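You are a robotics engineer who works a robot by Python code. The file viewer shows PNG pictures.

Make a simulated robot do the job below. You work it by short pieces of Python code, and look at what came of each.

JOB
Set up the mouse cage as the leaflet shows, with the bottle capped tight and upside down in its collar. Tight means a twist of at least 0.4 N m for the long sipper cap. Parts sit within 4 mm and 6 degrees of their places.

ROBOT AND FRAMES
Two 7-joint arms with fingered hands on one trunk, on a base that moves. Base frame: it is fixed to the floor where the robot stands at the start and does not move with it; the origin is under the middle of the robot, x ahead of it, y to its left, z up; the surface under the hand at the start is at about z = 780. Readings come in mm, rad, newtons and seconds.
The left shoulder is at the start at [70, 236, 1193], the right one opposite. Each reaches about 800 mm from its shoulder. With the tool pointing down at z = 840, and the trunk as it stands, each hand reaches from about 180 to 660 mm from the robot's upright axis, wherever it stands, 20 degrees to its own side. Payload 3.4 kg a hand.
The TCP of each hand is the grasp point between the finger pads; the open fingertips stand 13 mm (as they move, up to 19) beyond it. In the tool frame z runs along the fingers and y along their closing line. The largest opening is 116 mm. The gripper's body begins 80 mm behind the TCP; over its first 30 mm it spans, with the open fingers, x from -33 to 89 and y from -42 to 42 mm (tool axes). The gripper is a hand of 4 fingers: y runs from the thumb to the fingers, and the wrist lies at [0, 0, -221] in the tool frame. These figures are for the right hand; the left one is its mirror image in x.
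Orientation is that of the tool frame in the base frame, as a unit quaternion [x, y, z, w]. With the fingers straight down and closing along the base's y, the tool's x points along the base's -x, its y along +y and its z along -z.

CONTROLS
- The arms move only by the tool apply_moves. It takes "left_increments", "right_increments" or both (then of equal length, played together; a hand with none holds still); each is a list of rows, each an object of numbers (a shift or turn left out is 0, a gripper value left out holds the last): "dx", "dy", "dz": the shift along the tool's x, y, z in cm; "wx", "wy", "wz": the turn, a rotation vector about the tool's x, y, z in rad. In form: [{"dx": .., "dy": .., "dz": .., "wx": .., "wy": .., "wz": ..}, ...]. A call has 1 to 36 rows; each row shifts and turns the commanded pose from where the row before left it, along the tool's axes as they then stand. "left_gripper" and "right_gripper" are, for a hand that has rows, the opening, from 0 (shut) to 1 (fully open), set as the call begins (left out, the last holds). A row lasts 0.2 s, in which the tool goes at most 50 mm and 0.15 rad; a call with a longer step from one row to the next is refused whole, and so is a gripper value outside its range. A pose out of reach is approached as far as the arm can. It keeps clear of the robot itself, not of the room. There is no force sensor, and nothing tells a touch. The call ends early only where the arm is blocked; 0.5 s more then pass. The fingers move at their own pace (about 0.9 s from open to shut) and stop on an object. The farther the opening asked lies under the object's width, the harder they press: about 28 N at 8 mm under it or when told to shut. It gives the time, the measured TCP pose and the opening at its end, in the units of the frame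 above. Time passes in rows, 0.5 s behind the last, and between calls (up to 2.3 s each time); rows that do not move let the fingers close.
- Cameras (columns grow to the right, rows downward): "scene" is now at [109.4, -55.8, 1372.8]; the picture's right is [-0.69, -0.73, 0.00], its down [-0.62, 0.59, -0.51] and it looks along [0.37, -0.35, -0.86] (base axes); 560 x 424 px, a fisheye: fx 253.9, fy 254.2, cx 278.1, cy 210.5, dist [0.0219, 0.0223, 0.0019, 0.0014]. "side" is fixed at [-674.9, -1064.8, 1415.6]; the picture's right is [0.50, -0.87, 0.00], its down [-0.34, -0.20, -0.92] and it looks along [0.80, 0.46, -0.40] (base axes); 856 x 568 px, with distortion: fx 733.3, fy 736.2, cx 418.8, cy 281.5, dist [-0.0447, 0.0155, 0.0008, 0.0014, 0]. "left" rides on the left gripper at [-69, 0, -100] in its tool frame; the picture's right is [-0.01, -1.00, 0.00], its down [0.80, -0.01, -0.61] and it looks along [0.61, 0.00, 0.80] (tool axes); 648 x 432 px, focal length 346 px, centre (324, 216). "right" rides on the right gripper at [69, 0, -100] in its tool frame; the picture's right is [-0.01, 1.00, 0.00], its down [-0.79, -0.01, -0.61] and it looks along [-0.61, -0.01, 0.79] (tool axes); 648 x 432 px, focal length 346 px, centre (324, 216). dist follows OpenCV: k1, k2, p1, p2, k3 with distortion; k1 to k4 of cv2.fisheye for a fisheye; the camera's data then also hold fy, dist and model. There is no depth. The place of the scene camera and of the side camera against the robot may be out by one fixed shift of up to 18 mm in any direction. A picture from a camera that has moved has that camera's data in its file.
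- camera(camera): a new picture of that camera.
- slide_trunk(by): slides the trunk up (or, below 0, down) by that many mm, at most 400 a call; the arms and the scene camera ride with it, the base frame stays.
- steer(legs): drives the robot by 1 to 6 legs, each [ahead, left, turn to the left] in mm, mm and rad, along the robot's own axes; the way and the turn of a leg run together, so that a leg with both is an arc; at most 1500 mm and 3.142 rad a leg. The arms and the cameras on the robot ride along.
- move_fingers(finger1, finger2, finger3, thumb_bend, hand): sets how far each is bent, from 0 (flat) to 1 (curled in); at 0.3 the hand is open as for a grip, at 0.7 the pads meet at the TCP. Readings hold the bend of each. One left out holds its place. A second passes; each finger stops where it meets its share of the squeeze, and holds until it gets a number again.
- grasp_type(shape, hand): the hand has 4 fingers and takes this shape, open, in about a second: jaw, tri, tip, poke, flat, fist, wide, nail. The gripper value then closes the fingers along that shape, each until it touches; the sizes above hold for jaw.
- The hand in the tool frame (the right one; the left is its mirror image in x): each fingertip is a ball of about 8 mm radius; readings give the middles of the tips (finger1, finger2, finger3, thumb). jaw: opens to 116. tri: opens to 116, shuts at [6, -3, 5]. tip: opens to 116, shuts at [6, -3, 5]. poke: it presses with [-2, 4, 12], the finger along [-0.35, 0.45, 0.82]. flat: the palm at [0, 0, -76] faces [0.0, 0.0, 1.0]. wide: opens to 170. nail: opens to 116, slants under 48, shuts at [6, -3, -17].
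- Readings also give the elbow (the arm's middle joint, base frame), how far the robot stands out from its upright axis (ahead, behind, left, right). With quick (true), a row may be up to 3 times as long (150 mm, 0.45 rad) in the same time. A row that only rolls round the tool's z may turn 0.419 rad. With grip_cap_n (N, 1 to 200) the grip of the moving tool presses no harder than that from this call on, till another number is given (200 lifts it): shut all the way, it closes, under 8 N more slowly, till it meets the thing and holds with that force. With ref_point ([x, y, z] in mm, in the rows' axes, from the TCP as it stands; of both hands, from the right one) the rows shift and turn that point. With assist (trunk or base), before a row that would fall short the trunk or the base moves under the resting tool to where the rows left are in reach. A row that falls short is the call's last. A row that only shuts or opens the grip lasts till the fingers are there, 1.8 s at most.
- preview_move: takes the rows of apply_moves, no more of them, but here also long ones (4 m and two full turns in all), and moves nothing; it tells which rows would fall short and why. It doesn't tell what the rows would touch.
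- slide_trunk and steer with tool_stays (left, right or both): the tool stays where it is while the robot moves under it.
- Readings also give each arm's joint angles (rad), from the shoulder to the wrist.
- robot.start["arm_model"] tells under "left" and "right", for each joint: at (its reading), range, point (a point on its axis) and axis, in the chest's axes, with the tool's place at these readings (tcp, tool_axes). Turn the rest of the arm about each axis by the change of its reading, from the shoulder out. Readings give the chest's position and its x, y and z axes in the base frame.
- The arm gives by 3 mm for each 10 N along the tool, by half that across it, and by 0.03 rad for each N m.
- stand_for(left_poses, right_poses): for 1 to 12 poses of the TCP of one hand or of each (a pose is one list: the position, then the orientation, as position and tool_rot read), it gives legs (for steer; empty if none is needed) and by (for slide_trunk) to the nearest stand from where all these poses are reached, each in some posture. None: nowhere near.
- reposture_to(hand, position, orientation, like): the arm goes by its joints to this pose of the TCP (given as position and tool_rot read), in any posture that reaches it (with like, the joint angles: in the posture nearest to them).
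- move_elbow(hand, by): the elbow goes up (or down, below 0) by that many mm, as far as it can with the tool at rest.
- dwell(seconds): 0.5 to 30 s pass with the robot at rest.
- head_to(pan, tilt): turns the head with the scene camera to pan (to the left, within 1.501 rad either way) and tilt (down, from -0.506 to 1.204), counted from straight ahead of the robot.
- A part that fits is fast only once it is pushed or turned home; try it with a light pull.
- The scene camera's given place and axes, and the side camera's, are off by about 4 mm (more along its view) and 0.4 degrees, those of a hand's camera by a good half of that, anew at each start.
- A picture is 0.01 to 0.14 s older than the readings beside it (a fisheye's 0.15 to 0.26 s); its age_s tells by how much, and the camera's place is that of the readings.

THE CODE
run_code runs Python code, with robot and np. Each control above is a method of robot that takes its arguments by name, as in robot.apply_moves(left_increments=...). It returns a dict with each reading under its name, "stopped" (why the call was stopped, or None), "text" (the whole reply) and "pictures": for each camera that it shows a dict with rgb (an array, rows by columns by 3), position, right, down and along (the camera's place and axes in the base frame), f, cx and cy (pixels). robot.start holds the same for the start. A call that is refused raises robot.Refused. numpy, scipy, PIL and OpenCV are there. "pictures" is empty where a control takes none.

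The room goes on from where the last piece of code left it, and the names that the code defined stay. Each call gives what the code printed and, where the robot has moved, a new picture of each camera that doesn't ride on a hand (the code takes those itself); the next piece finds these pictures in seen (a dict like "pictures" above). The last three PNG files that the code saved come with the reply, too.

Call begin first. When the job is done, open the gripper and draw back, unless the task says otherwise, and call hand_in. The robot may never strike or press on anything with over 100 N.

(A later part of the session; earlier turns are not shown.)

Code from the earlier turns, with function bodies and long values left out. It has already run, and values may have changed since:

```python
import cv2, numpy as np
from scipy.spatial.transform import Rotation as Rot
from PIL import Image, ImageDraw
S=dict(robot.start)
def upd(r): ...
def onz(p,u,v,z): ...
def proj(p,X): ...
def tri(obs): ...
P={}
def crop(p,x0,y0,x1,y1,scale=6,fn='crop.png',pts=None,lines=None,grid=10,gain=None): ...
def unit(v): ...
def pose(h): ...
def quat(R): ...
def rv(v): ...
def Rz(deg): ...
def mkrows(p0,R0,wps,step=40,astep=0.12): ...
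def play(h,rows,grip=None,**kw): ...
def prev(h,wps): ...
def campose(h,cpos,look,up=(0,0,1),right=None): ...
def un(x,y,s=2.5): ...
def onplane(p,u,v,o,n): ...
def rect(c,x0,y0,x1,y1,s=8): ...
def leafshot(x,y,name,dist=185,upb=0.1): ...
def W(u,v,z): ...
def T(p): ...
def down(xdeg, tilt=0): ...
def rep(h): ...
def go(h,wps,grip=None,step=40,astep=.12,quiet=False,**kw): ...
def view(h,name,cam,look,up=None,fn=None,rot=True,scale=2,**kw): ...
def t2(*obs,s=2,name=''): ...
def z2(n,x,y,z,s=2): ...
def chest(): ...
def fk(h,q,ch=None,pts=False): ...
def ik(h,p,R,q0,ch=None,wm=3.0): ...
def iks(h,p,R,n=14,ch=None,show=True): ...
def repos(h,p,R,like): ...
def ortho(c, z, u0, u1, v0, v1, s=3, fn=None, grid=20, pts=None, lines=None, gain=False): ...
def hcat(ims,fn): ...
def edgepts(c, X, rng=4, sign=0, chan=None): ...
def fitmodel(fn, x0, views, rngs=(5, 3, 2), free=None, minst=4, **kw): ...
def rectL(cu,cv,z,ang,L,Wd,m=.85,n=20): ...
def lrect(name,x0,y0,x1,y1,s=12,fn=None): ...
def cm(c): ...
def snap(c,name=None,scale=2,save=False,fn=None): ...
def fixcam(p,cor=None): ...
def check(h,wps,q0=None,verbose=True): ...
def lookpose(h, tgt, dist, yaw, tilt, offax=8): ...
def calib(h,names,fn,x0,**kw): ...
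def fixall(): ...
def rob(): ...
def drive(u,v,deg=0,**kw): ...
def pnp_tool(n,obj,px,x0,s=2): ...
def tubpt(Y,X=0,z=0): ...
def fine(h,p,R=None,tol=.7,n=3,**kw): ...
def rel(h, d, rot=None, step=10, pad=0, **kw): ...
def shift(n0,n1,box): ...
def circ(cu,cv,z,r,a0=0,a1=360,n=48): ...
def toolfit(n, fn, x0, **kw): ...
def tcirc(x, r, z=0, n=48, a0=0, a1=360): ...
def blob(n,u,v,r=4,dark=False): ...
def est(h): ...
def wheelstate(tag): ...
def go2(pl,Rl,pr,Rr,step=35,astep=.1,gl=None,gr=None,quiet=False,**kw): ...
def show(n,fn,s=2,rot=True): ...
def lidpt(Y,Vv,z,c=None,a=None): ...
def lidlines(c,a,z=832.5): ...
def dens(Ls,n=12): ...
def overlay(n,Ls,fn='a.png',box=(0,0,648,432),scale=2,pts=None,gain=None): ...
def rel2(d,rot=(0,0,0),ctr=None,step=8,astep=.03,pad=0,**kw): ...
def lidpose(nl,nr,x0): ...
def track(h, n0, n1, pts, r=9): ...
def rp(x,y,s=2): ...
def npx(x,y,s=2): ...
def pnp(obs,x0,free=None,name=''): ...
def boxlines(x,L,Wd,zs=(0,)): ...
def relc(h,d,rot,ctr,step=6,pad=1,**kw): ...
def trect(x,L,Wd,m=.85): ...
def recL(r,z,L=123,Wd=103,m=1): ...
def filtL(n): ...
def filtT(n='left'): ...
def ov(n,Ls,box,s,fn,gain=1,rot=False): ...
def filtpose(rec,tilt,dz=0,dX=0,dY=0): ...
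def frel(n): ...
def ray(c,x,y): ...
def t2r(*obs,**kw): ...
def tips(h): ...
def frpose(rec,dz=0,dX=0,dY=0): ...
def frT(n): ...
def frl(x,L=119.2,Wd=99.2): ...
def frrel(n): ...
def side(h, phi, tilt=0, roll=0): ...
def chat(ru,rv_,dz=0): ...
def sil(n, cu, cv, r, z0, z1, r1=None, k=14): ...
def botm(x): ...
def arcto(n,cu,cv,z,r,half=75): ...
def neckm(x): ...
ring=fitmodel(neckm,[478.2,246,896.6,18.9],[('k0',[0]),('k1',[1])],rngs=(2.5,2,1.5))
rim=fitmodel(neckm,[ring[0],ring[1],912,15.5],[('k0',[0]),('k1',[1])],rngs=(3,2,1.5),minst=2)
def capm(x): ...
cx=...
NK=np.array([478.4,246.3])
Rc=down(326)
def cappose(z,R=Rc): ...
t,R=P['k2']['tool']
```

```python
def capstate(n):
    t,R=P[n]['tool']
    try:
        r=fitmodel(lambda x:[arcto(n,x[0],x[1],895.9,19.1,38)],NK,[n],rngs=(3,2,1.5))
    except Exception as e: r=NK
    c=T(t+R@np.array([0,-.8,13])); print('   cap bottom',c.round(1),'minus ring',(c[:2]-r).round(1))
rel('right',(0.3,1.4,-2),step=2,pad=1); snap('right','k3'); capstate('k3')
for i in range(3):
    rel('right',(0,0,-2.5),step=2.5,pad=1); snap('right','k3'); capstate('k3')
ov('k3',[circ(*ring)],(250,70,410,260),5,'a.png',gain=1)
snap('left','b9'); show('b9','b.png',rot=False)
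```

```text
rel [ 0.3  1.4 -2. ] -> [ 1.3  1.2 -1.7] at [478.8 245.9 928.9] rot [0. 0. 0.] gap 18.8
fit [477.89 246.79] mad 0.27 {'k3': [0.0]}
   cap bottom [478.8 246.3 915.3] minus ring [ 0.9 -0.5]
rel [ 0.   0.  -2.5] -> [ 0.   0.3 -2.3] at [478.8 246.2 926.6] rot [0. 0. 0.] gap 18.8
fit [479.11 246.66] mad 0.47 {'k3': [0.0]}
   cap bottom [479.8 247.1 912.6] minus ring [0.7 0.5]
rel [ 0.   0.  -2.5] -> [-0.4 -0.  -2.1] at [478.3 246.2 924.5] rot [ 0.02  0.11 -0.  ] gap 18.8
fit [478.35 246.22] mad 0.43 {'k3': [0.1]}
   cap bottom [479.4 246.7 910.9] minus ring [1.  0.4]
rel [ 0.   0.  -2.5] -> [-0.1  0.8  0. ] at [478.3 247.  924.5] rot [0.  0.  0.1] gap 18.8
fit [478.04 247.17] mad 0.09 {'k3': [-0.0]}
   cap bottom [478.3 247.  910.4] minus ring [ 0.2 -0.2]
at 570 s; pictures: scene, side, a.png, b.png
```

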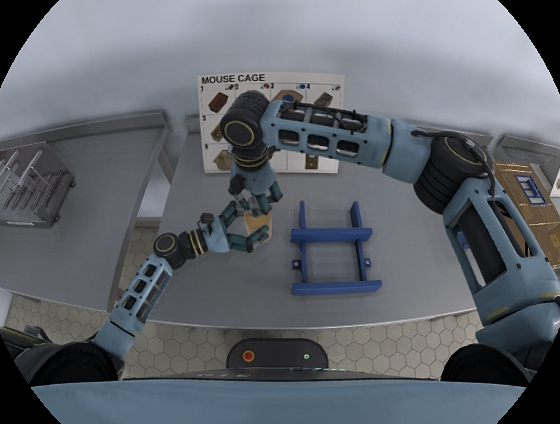

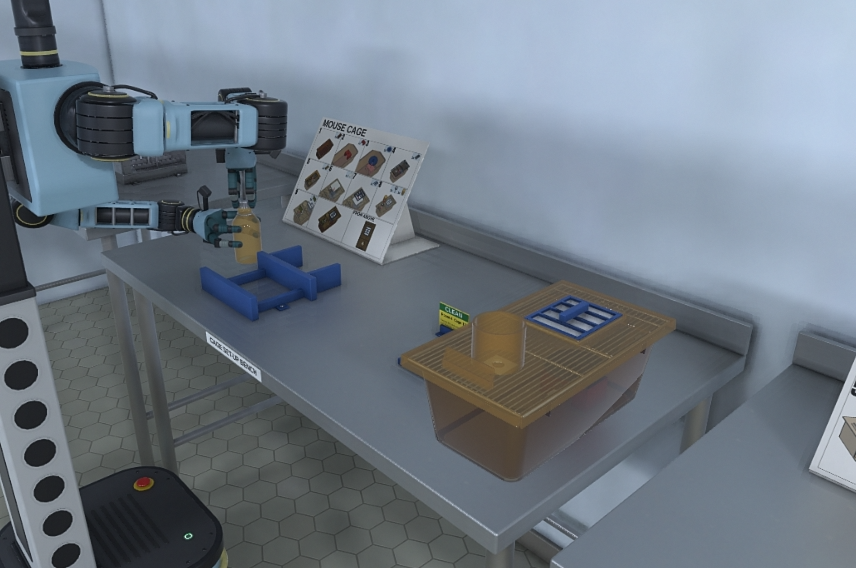

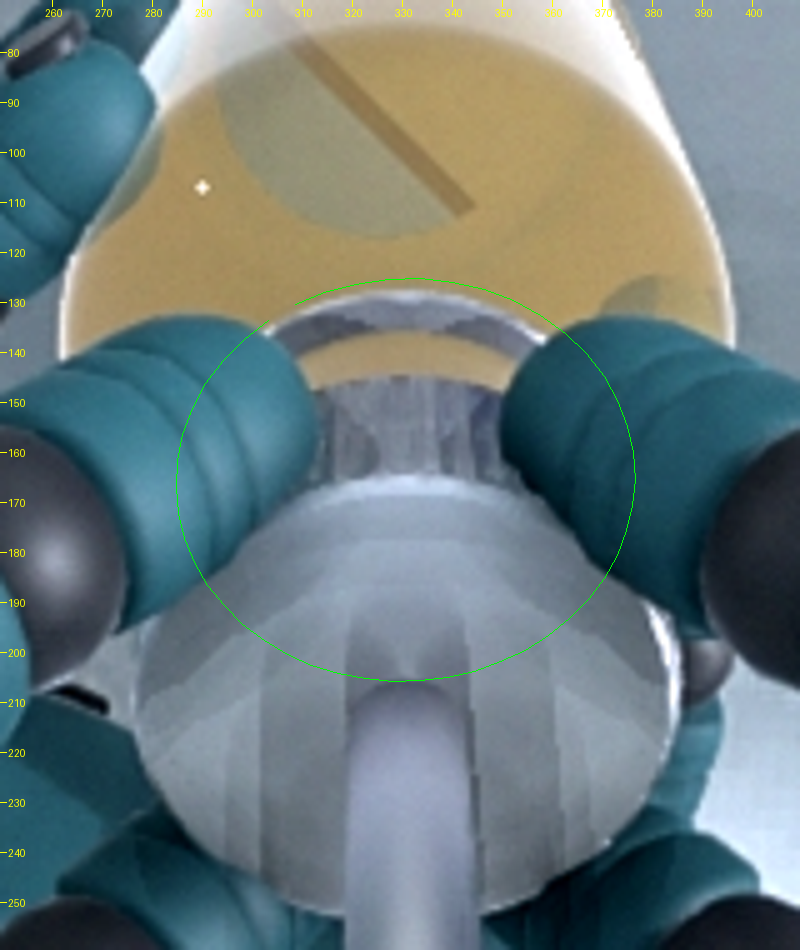

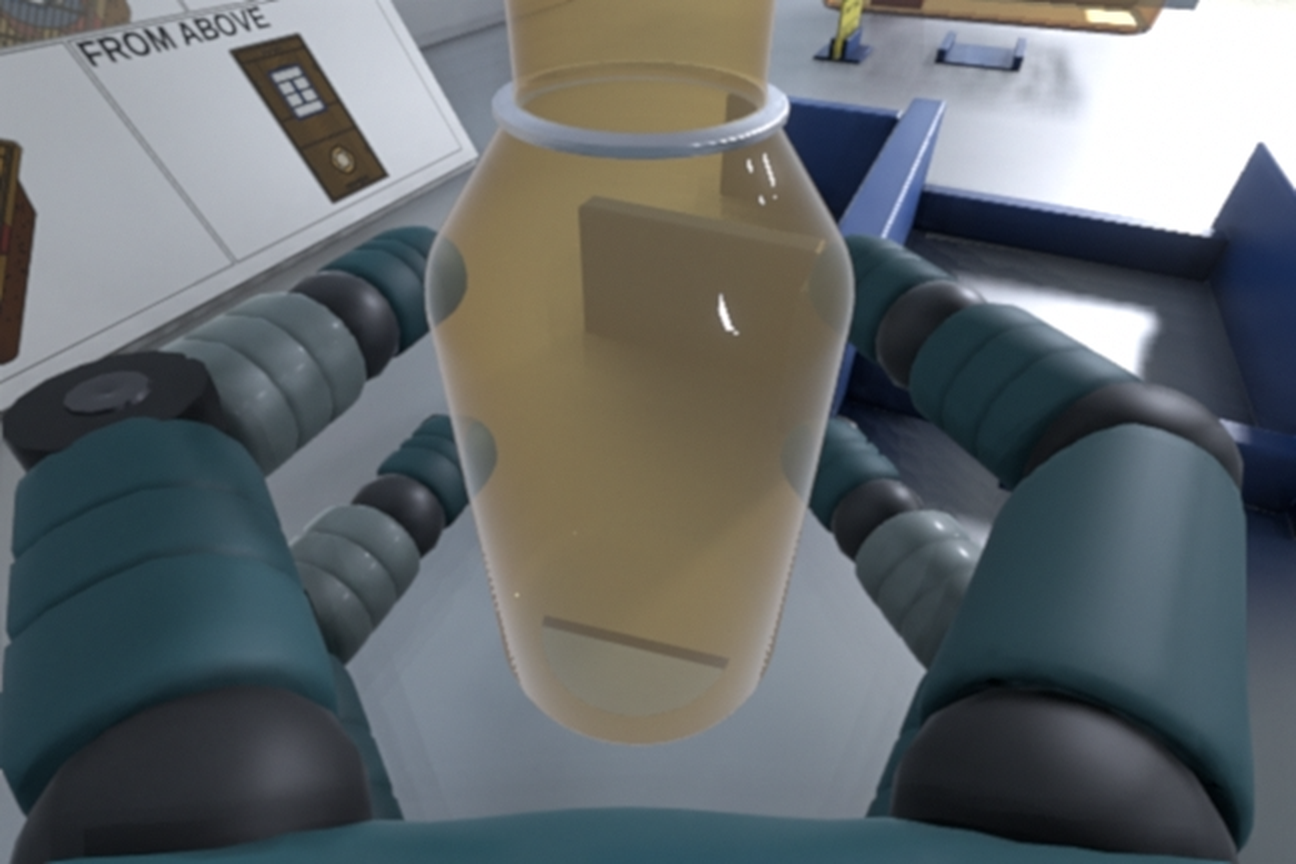

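```python
def tz(h='right'):
    snap(h,'tmp'); return T(P['tmp']['tool'][0]).round(1)
rel('right',(0,0,1.0),pad=1); print(tz())
for d in [(1.2,0),(-1.2,1.2),(-1.2,-1.2),(1.2,-1.2),(0,1.2)]:
    rel('right',(d[0],d[1],0),pad=1); print(tz()); capstate('tmp')
```

```text
rel [0. 0. 1.] -> [0.  0.5 0.2] at [478.3 247.5 924.7] rot [ 0.   -0.    0.15] gap 18.8
[478.6 246.9 924. ]
rel [1.2 0.  0. ] -> [ 1.4 -1.2 -0.3] at [479.7 246.3 924.4] rot [-0.  -0.  -0.1] gap 18.8
[479.4 246.  923.5]
fit [478.77 247.4 ] mad 0.19 {'tmp': [-0.0]}
   cap bottom [479.7 246.7 910.5] minus ring [ 1.  -0.7]
rel [-1.2  1.2  0. ] -> [-1.9  0.5 -1.5] at [477.8 246.8 922.9] rot [-0.11  0.02 -0.05] gap 18.8
[478.7 246.7 923.1]
fit [478.21 246.49] mad 0.34 {'tmp': [0.1]}
   cap bottom [479.  247.4 910.1] minus ring [0.8 0.9]
rel [-1.2 -1.2  0. ] -> [ 0.3 -1.4 -1.8] at [478.2 245.5 921.1] rot [-0.02 -0.11  0.  ] gap 18.8
[478.  244.6 920.8]
fit [479.3  246.43] mad 0.19 {'tmp': [0.0]}
   cap bottom [478.4 245.2 907.8] minus ring [-0.9 -1.2]
rel [ 1.2 -1.2  0. ] -> [ 1.1 -0.1  0.7] at [479.2 245.4 921.8] rot [0. 0. 0.] gap 18.8
[479.3 244.7 921.9]
fit [479.9  246.97] mad 0.26 {'tmp': [0.0]}
   cap bottom [479.7 245.4 908.9] minus ring [-0.2 -1.6]
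rel [0.  1.2 0. ] -> [-0.6  0.   0.4] at [478.6 245.4 922.2] rot [0. 0. 0.] gap 18.8
[478.6 244.7 921.7]
fit [479.06 246.57] mad 0.17 {'tmp': [0.0]}
   cap bottom [479.  245.4 908.7] minus ring [-0.  -1.2]
at 576 s; pictures: scene, side
```

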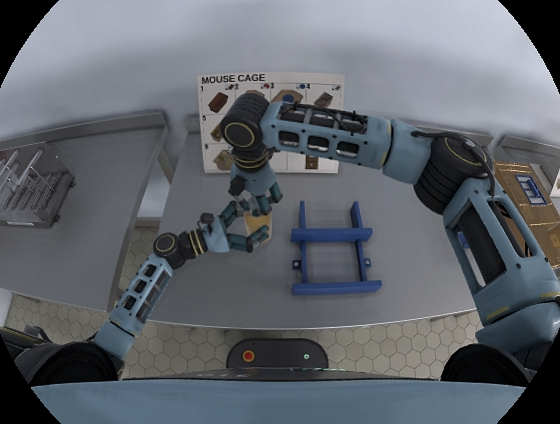

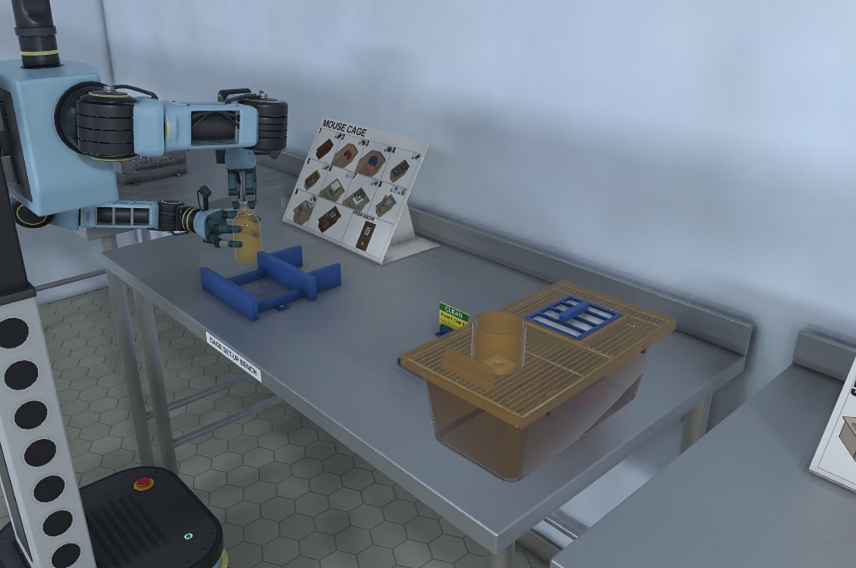

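```python
for i in range(4):
    rel('right',(-0.2 if i==0 else 0,0.4 if i==0 else 0,-2),step=2,pad=1); z_=tz(); print(z_)
    if i>0 and zp-z_[2]<0.7: break
    zp=z_[2]
snap('right','k4'); ov('k4',[],(250,70,410,260),5,'a.png',gain=1)
snap('left','b10'); show('b10','b.png',rot=False)
```

```text
rel [-0.2  0.4 -2. ] -> [ 0.8  1.6 -2.6] at [479.4 247.1 919.6] rot [0. 0. 0.] gap 18.9
[478.7 246.5 919.4]
rel [ 0  0 -2] -> [-0.8  0.1 -0.6] at [478.7 247.1 919. ] rot [0. 0. 0.] gap 18.9
[478.3 246.  918.1]
rel [ 0  0 -2] -> [-1.1 -0.5 -2.4] at [477.6 246.6 916.6] rot [-0.1   0.13  0.  ] gap 18.9
[477.5 246.2 916.5]
rel [ 0  0 -2] -> [-0.2  0.  -0.3] at [477.3 246.7 916.3] rot [ 0.1  -0.13 -0.  ] gap 19.3
[477.3 246.2 916.2]
at 580 s; pictures: scene, side, a.png, b.png
```

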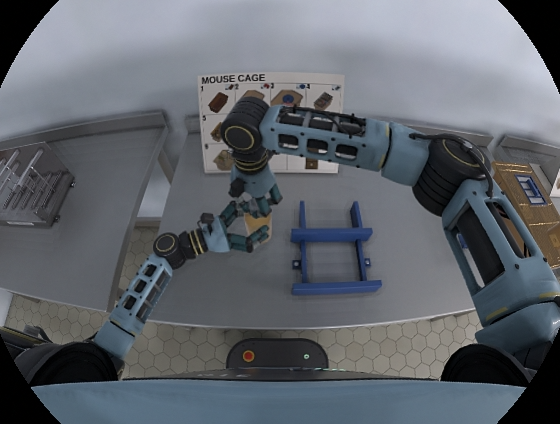

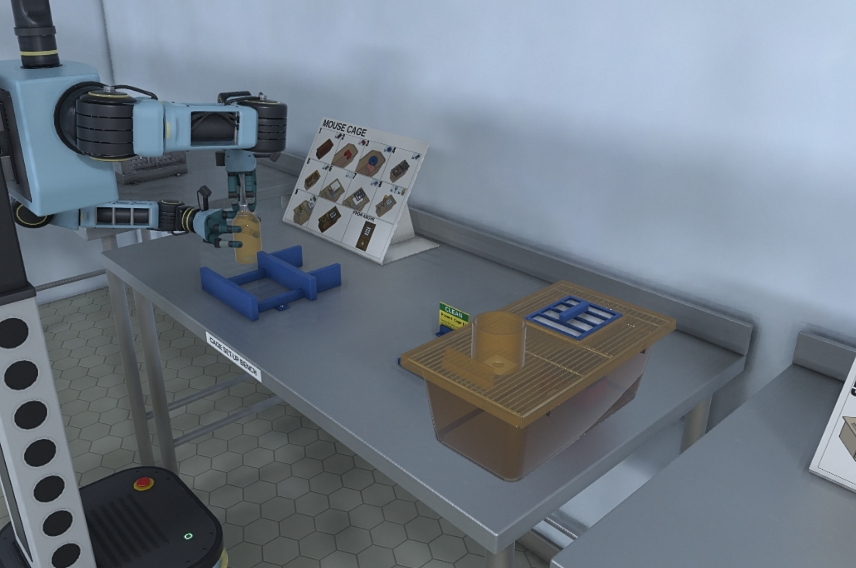

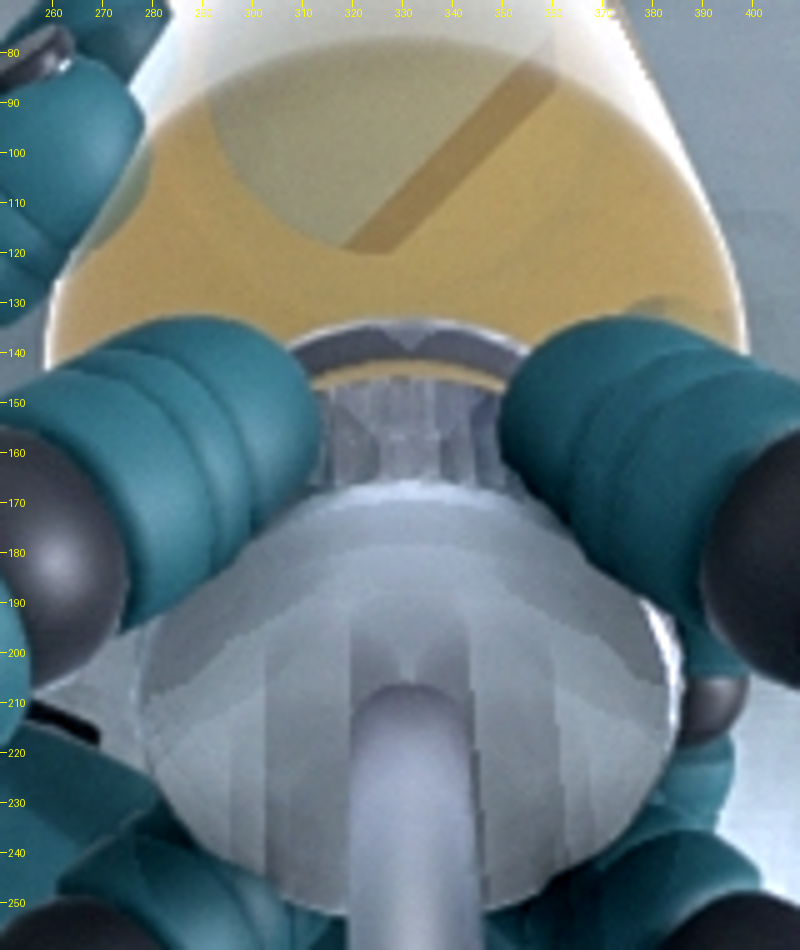

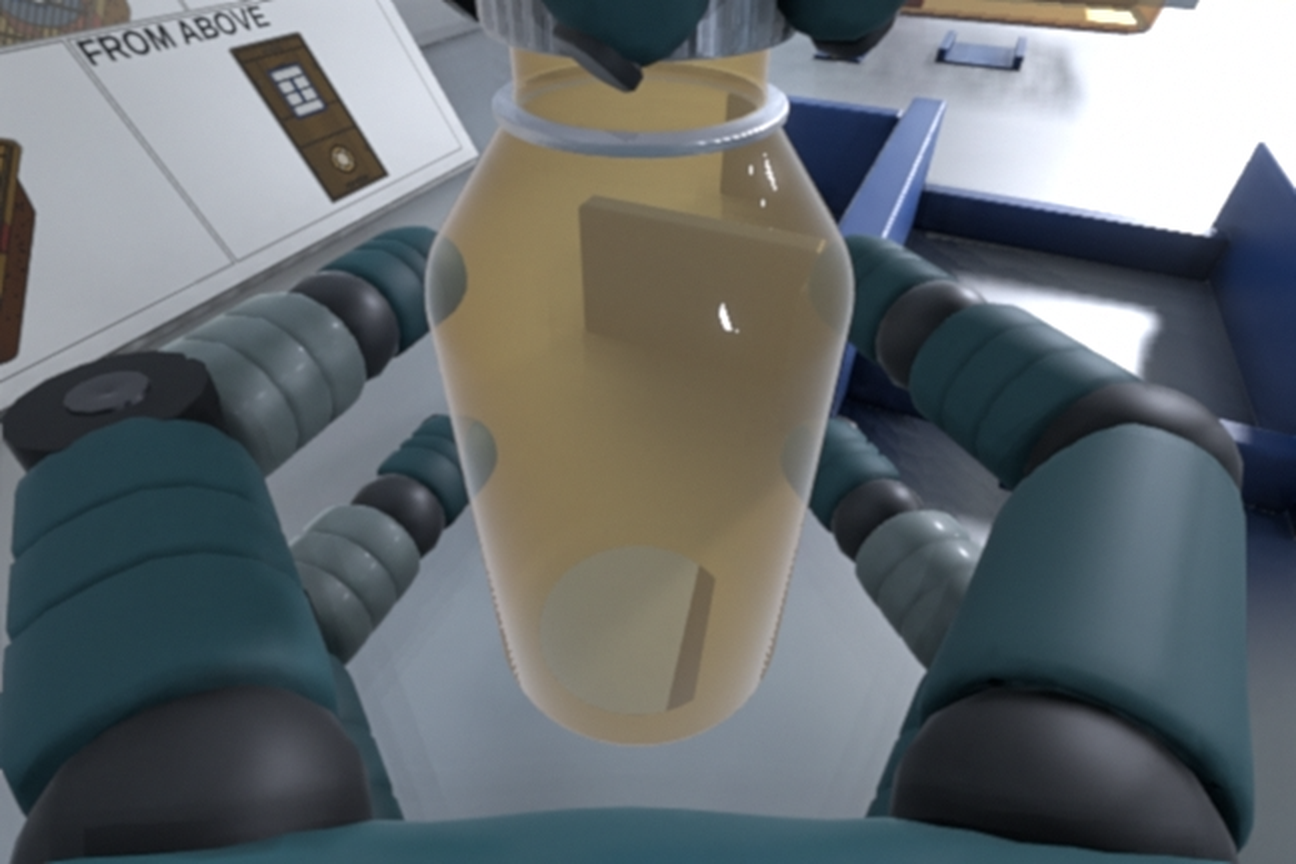

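```python
def yaw(h='right'):
    R=pose(h)[1]; x=T(R[:,0]); return np.degrees(np.arctan2(x[1],x[0]))
play('right',[dict(dx=0)]*3,0.0,grip_cap_n=200); rep('right'); print(S['right_fingertips'])
cmd=0.; y0=yaw(); Lp0=pose('left'); log=[]
def turn(a,dz=0.,n=None,pad=2):
    global cmd
    n=n or max(1,int(np.ceil(abs(a)/.12)))
    play('right',[dict(wz=a/n,dz=dz/10/n)]*n+[dict(dx=0)]*pad,ref_point=[0,-.8,0]); cmd+=np.degrees(a)
    lag=((yaw()-(y0-cmd))+180)%360-180; p=T(pose('right')[0]); lp,lR=pose('left')
    log.append((cmd,lag,p[2]))
    print('cmd %.1f lag %.2f'%(cmd,lag),p.round(1),'q7 %.2f'%S['right_joint angles'][6],'gap',S['right_finger_gap'],'| left',T(lp-Lp0[0]).round(1),T(np.degrees(Rot.from_matrix(lR@Lp0[1].T).as_rotvec())).round(2))
    return lag
ims=[]
for i in range(5):
    lag=turn(.5,.25); snap('left','t%d'%i); ims.append(Image.fromarray(P['t%d'%i]['rgb'][0:100,210:440]).resize((690,300),Image.LANCZOS))
    if lag>1.5: break
def grid(ims,fn,nc=2):
    w,h=ims[0].size; nr=(len(ims)+nc-1)//nc; G=Image.new('RGB',(w*nc,h*nr))
    for i,m in enumerate(ims): G.paste(m,((i%nc)*w,(i//nc)*h))
    G.save(fn)
grid(ims,'a.png')
```

```text
right T [477.5 246.7 916.2] x [ 0.826 -0.563 -0.003] z [-0.004 -0.001 -1.   ] gap 19.0 q [ 1.44  0.1  -1.58  1.41  1.45 -1.53 -2.8 ] elb [ 374.  -40. 1153.]
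[[19.0, 13.3, 2.5], [-19.4, 12.8, 2.8], [-19.1, -12.0, 2.5], [19.0, -13.1, 3.4]]
cmd 28.6 lag 0.51 [478.4 246.6 916.7] q7 -2.31 gap 19.0 | left [0.1 0.1 0. ] [-0.18 -0.01 -0.17]
cmd 57.3 lag 0.28 [478.1 246.7 916.5] q7 -1.81 gap 19.1 | left [0.1 0.3 0. ] [-0.08  0.03 -0.06]
cmd 85.9 lag 0.14 [478.  246.9 916.2] q7 -1.30 gap 19.1 | left [-0.   0.4  0. ] [-0.08  0.03 -0.06]
cmd 114.6 lag 0.29 [478.1 246.7 915.1] q7 -0.81 gap 19.1 | left [0.  0.6 0.1] [-0.15  0.07 -0.23]
cmd 143.2 lag 0.34 [478.2 246.6 914.7] q7 -0.32 gap 19.3 | left [0.  0.6 0.1] [-0.01  0.18 -0.06]
at 591 s; pictures: scene, side, a.png
```

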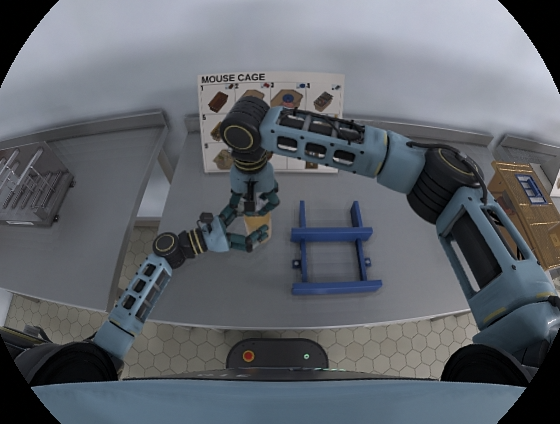

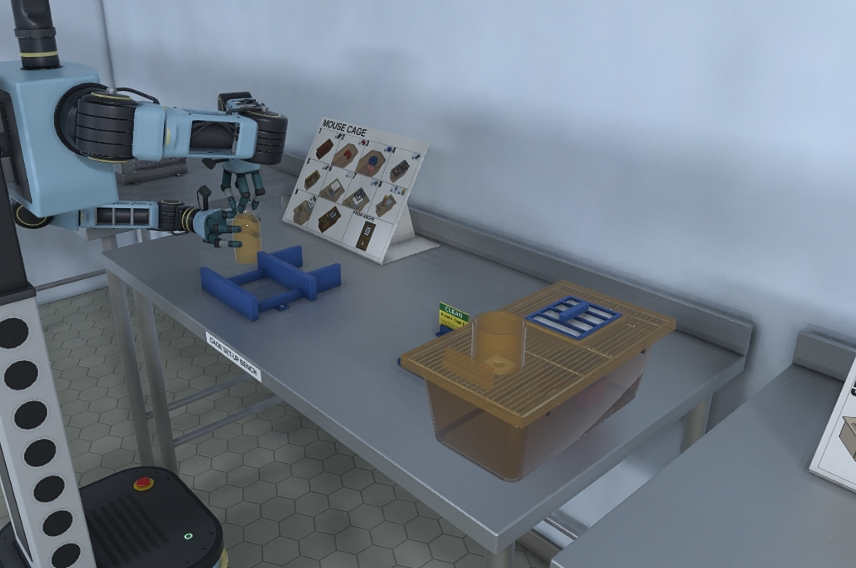

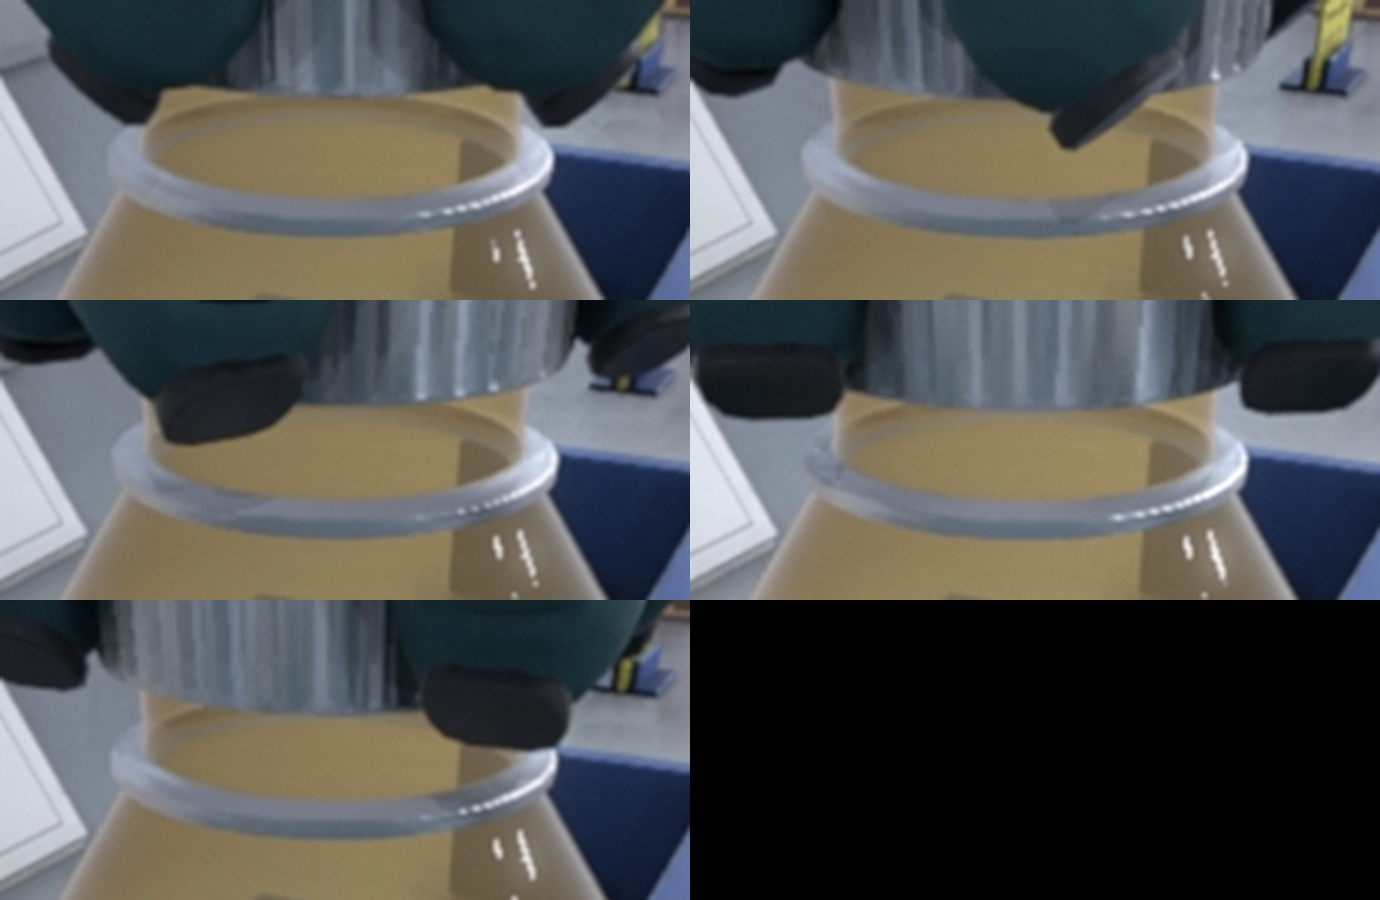

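```python
ims=[]
def capim():
    snap('left','tt'); return Image.fromarray(P['tt']['rgb'][0:100,210:440]).resize((690,300),Image.LANCZOS)
for i in range(14):
    a=.35 if cmd<220 else .17
    if S['right_joint angles'][6]+a>2.93: break
    lag=turn(a,a*.55)
    if i%2==1: ims.append(capim())
    if lag>0.85: break
ims.append(capim()); grid(ims,'a.png')
```

```text
cmd 163.3 lag 0.16 [478.4 246.6 914.6] q7 0.04 gap 19.3 | left [0.  0.6 0.1] [-0.3   0.13 -0.11]
cmd 183.3 lag 0.43 [478.9 247.2 914.7] q7 0.38 gap 19.3 | left [0.2 0.7 0.1] [-0.27  0.21 -0.17]
cmd 203.4 lag 0.40 [478.9 247.2 914.6] q7 0.72 gap 18.7 | left [0.3 0.7 0.2] [-0.27  0.21 -0.17]
cmd 223.5 lag 0.48 [479.3 247.2 914.4] q7 1.06 gap 18.7 | left [0.5 0.8 0.2] [-0.31  0.32 -0.28]
cmd 233.2 lag 0.12 [479.4 246.8 914.3] q7 1.23 gap 18.7 | left [0.4 0.7 0. ] [-0.12  0.14 -0.17]
cmd 242.9 lag 0.55 [478.9 246.9 914.2] q7 1.40 gap 18.7 | left [0.2 0.6 0. ] [-0.23  0.1  -0.06]
cmd 252.7 lag 0.22 [479.9 247.5 913. ] q7 1.58 gap 18.7 | left [0.3 0.5 0. ] [-0.12  0.14 -0.17]
cmd 262.4 lag 0.06 [480.2 247.4 913. ] q7 1.74 gap 18.7 | left [0.4 0.4 0. ] [-0.33  0.06 -0.17]
cmd 272.2 lag 0.30 [479.8 247.2 912.8] q7 1.91 gap 18.7 | left [0.2 0.4 0. ] [-0.18 -0.01 -0.17]
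cmd 281.9 lag 0.28 [479.8 247.1 912.7] q7 2.07 gap 18.7 | left [0.3 0.3 0.1] [-0.23  0.1  -0.06]
cmd 291.6 lag 0.58 [479.9 247.3 912.7] q7 2.23 gap 18.7 | left [0.3 0.3 0.2] [-0.37  0.16 -0.05]
cmd 301.4 lag 0.42 [479.6 247.2 912.5] q7 2.40 gap 19.2 | left [0.2 0.3 0.1] [-0.27  0.21 -0.17]
cmd 311.1 lag 0.53 [478.1 246.1 913.8] q7 2.56 gap 19.2 | left [0.2 0.2 0.1] [-0.19  0.17 -0.11]
cmd 320.9 lag 0.26 [478.3 246.  913.7] q7 2.73 gap 19.2 | left [0.3 0.1 0.1] [-0.3   0.13 -0.22]
at 611 s; pictures: scene, side, a.png
```

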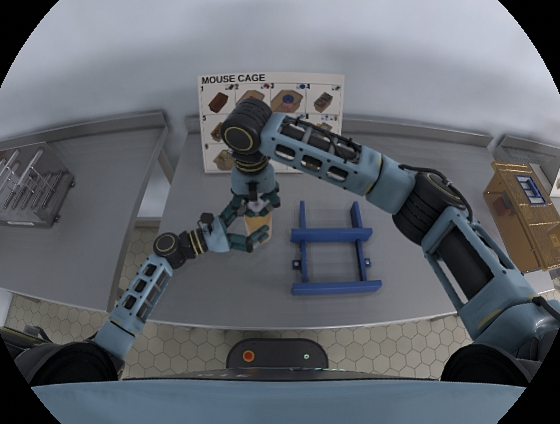

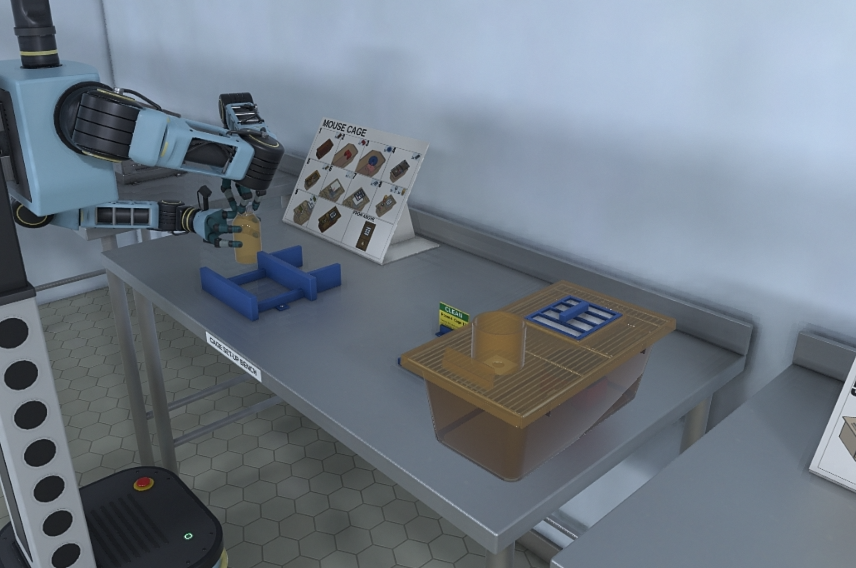

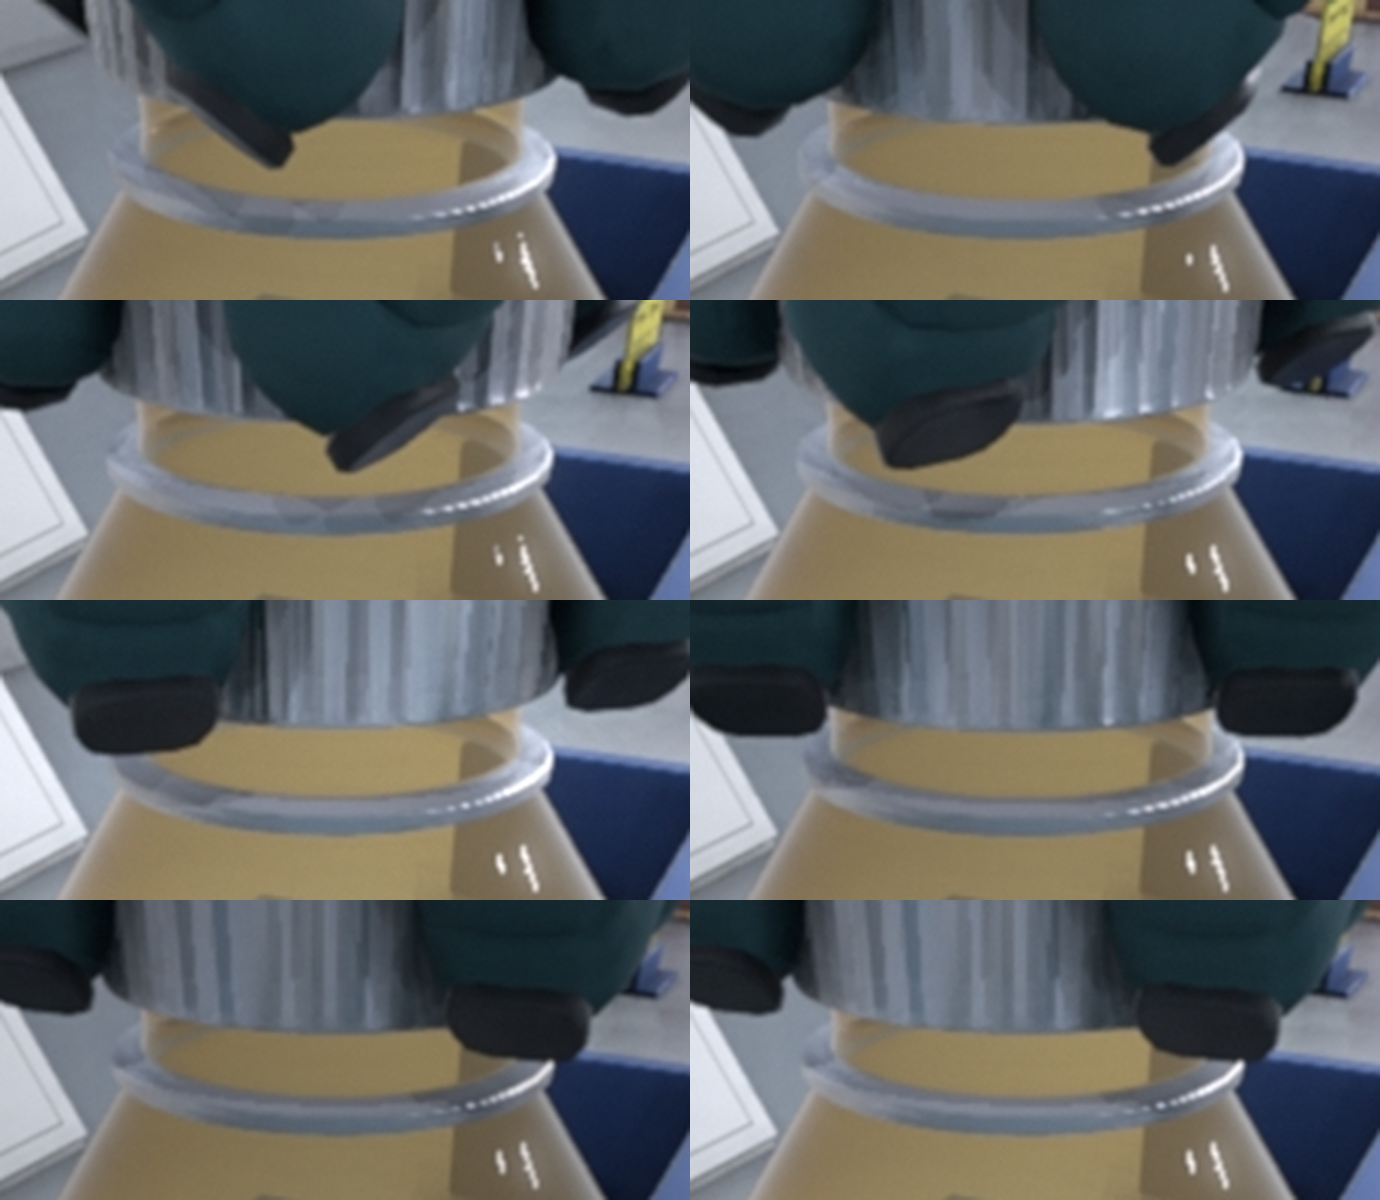

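```python
rel('right',(0,0,2.5),pad=1); print(tz())
play('right',[dict(dx=0)]*4,0.36); rep('right'); print(tz())
rel('right',(0,0,3),pad=0)
play('right',[dict(wz=-.28)]*18+[dict(dx=0)]*2,ref_point=[0,-.8,0]); rep('right'); print(tz())
snap('right','k5'); show('k5','a.png'); x=toolfit('k5',lambda x:[circ(x[0],x[1],x[2],18.86)],[0,-.8,1]); capim().save('b.png')
```

```text
rel [0.  0.  2.5] -> [-0.2 -0.1  0.2] at [478.1 246.  913.9] rot [0. 0. 0.] gap 18.8
[478.3 245.2 913.6]
right T [478.3 245.8 913.4] x [ 0.996  0.087 -0.006] z [-0.006 -0.001 -1.   ] gap 42.2 q [ 1.18  0.06 -1.27  1.41  1.13 -1.75  2.73] elb [ 357.  -32. 1092.]
[478.6 245.1 913. ]
rel [0 0 3] -> [1.  1.5 2.3] at [479.2 247.3 915.7] rot [-0.02  0.11  0.  ] gap 42.2
right T [478.6 245.8 916.8] x [ 0.408 -0.913 -0.003] z [ 0.002  0.004 -1.   ] gap 42.2 q [ 1.44  0.11 -1.58  1.42  1.44 -1.53 -2.24] elb [ 373.  -44. 1154.]
[478.2 246.  916.2]
fit [ 0.57 -0.17 -1.52] mad 0.2 {'k5': [-0.0]}
at 619 s; pictures: scene, side, a.png, b.png
```

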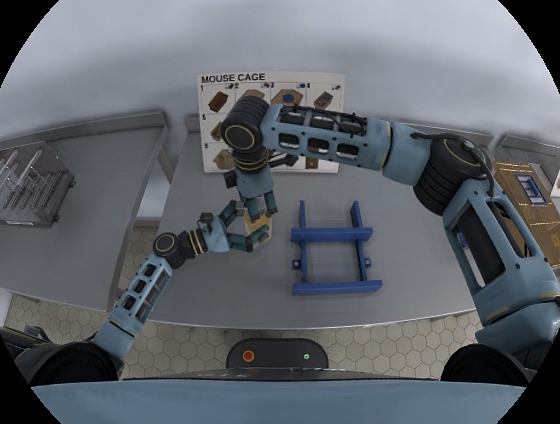

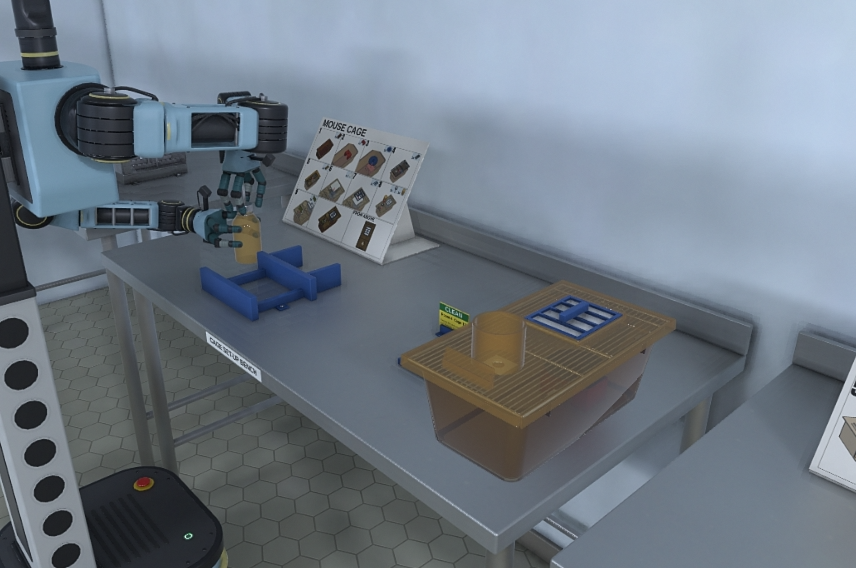

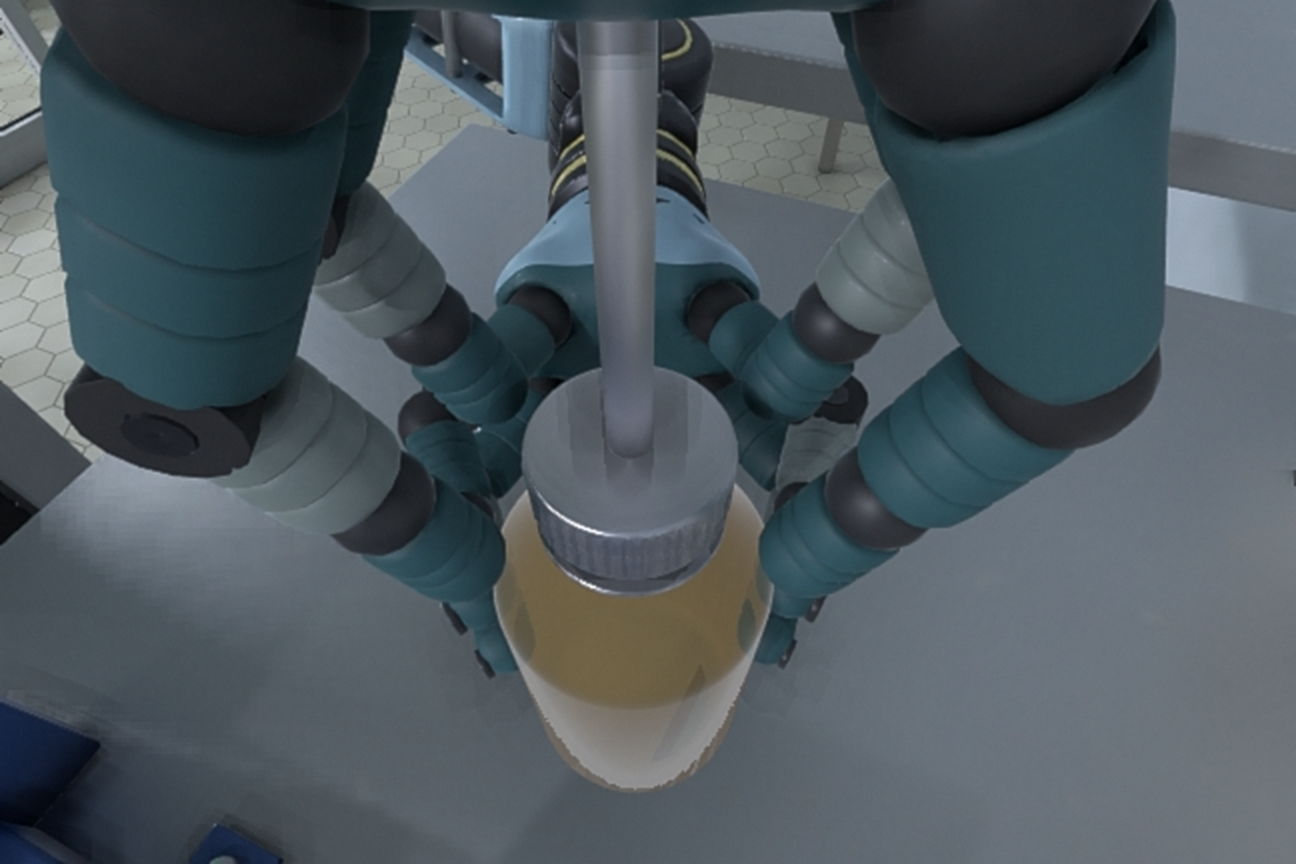

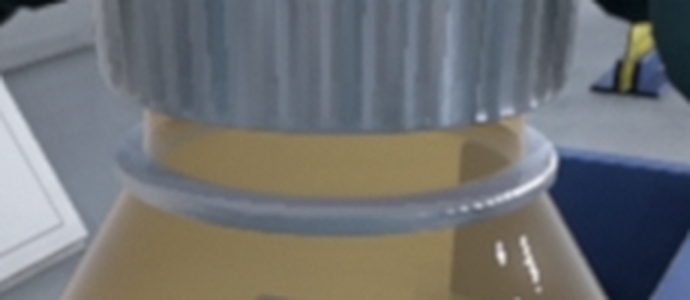

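```python
rel('right',(0,0,-1.2),pad=0)
y0=yaw(); cmd=0.
turn(.06); turn(.06)
play('right',[dict(dx=0)]*5,0.0,grip_cap_n=200); rep('right'); print(S['right_fingertips'],tz())
Lp0=pose('left'); ims=[capim()]; turn(0.0001)
for i in range(12):
    lag=turn(.15,.08)
    if i%2==1: ims.append(capim())
    if lag>0.95: break
ims.append(capim()); grid(ims,'a.png')
```

```text
rel [ 0.   0.  -1.2] -> [ 0.3  1.2 -1.3] at [478.9 247.  915.5] rot [ 0.    0.   -0.16] gap 42.2
cmd 3.4 lag -0.37 [477.6 247.  914.3] q7 -2.17 gap 42.2 | left [0.2 0.2 0.1] [-0.26  0.02 -0.11]
cmd 6.9 lag -0.17 [477.6 246.6 914.1] q7 -2.12 gap 42.2 | left [0.2 0.3 0. ] [-0.33  0.06 -0.17]
right T [478.3 246.8 912.7] x [ 0.293 -0.956 -0.003] z [-0.004  0.002 -1.   ] gap 18.5 q [ 1.43  0.1  -1.57  1.41  1.44 -1.53 -2.12] elb [ 374.  -43. 1151.]
[[18.7, 13.7, 3.9], [-19.2, 13.3, 3.1], [-18.8, -14.7, 4.0], [18.7, -13.9, 2.8]] [477.9 246.7 912.8]
cmd 6.9 lag -0.01 [478.3 246.8 912.7] q7 -2.12 gap 18.5 | left [0. 0. 0.] [-0.   -0.    0.11]
cmd 15.5 lag 0.23 [478.2 247.1 913. ] q7 -1.98 gap 18.1 | left [-0.1  0.1  0.3] [-0.07  0.03  0.17]
cmd 24.1 lag 0.09 [479.1 247.  913.9] q7 -1.83 gap 17.8 | left [-0.8  0.6  2.3] [-0.11 -0.05  0.11]
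cmd 32.7 lag -0.09 [479.1 246.4 913.9] q7 -1.67 gap 17.8 | left [-0.7  0.3  2.4] [-0.21 -0.09  0.23]
cmd 41.3 lag -0.08 [479.3 246.2 914.4] q7 -1.52 gap 17.8 | left [-0.8  0.4  2.3] [-0.11 -0.05  0.22]
cmd 49.9 lag 0.16 [479.2 246.5 914.3] q7 -1.38 gap 17.3 | left [-0.8  0.4  2.4] [-0.18 -0.01  0.06]
cmd 58.4 lag 0.05 [479.3 246.7 914.3] q7 -1.23 gap 17.3 | left [-0.7  0.5  2.3] [-0.18 -0.02  0.28]
cmd 67.0 lag -0.06 [477.1 247.2 913.7] q7 -1.08 gap 17.5 | left [-1.   0.5  2.3] [-0.21 -0.09  0.23]
cmd 75.6 lag -0.15 [477.5 247.7 913.8] q7 -0.93 gap 17.8 | left [-0.8  0.7  2.4] [ 0.   -0.01  0.23]
cmd 84.2 lag 0.00 [477.5 247.4 913.8] q7 -0.78 gap 17.5 | left [-0.8  0.6  2.3] [-0.11 -0.05  0.11]
cmd 92.8 lag -0.02 [478.9 248.4 914. ] q7 -0.63 gap 17.6 | left [-1.   0.8  2.1] [-0.14 -0.12  0.17]
cmd 101.4 lag -0.25 [479.  248.5 914.1] q7 -0.48 gap 17.6 | left [-0.9  0.9  2.4] [-0.21 -0.09  0.11]
cmd 110.0 lag -0.17 [479.1 248.4 914. ] q7 -0.32 gap 17.6 | left [-0.8  0.8  2.3] [-0.11 -0.05  0.11]
at 641 s; pictures: scene, side, a.png
```

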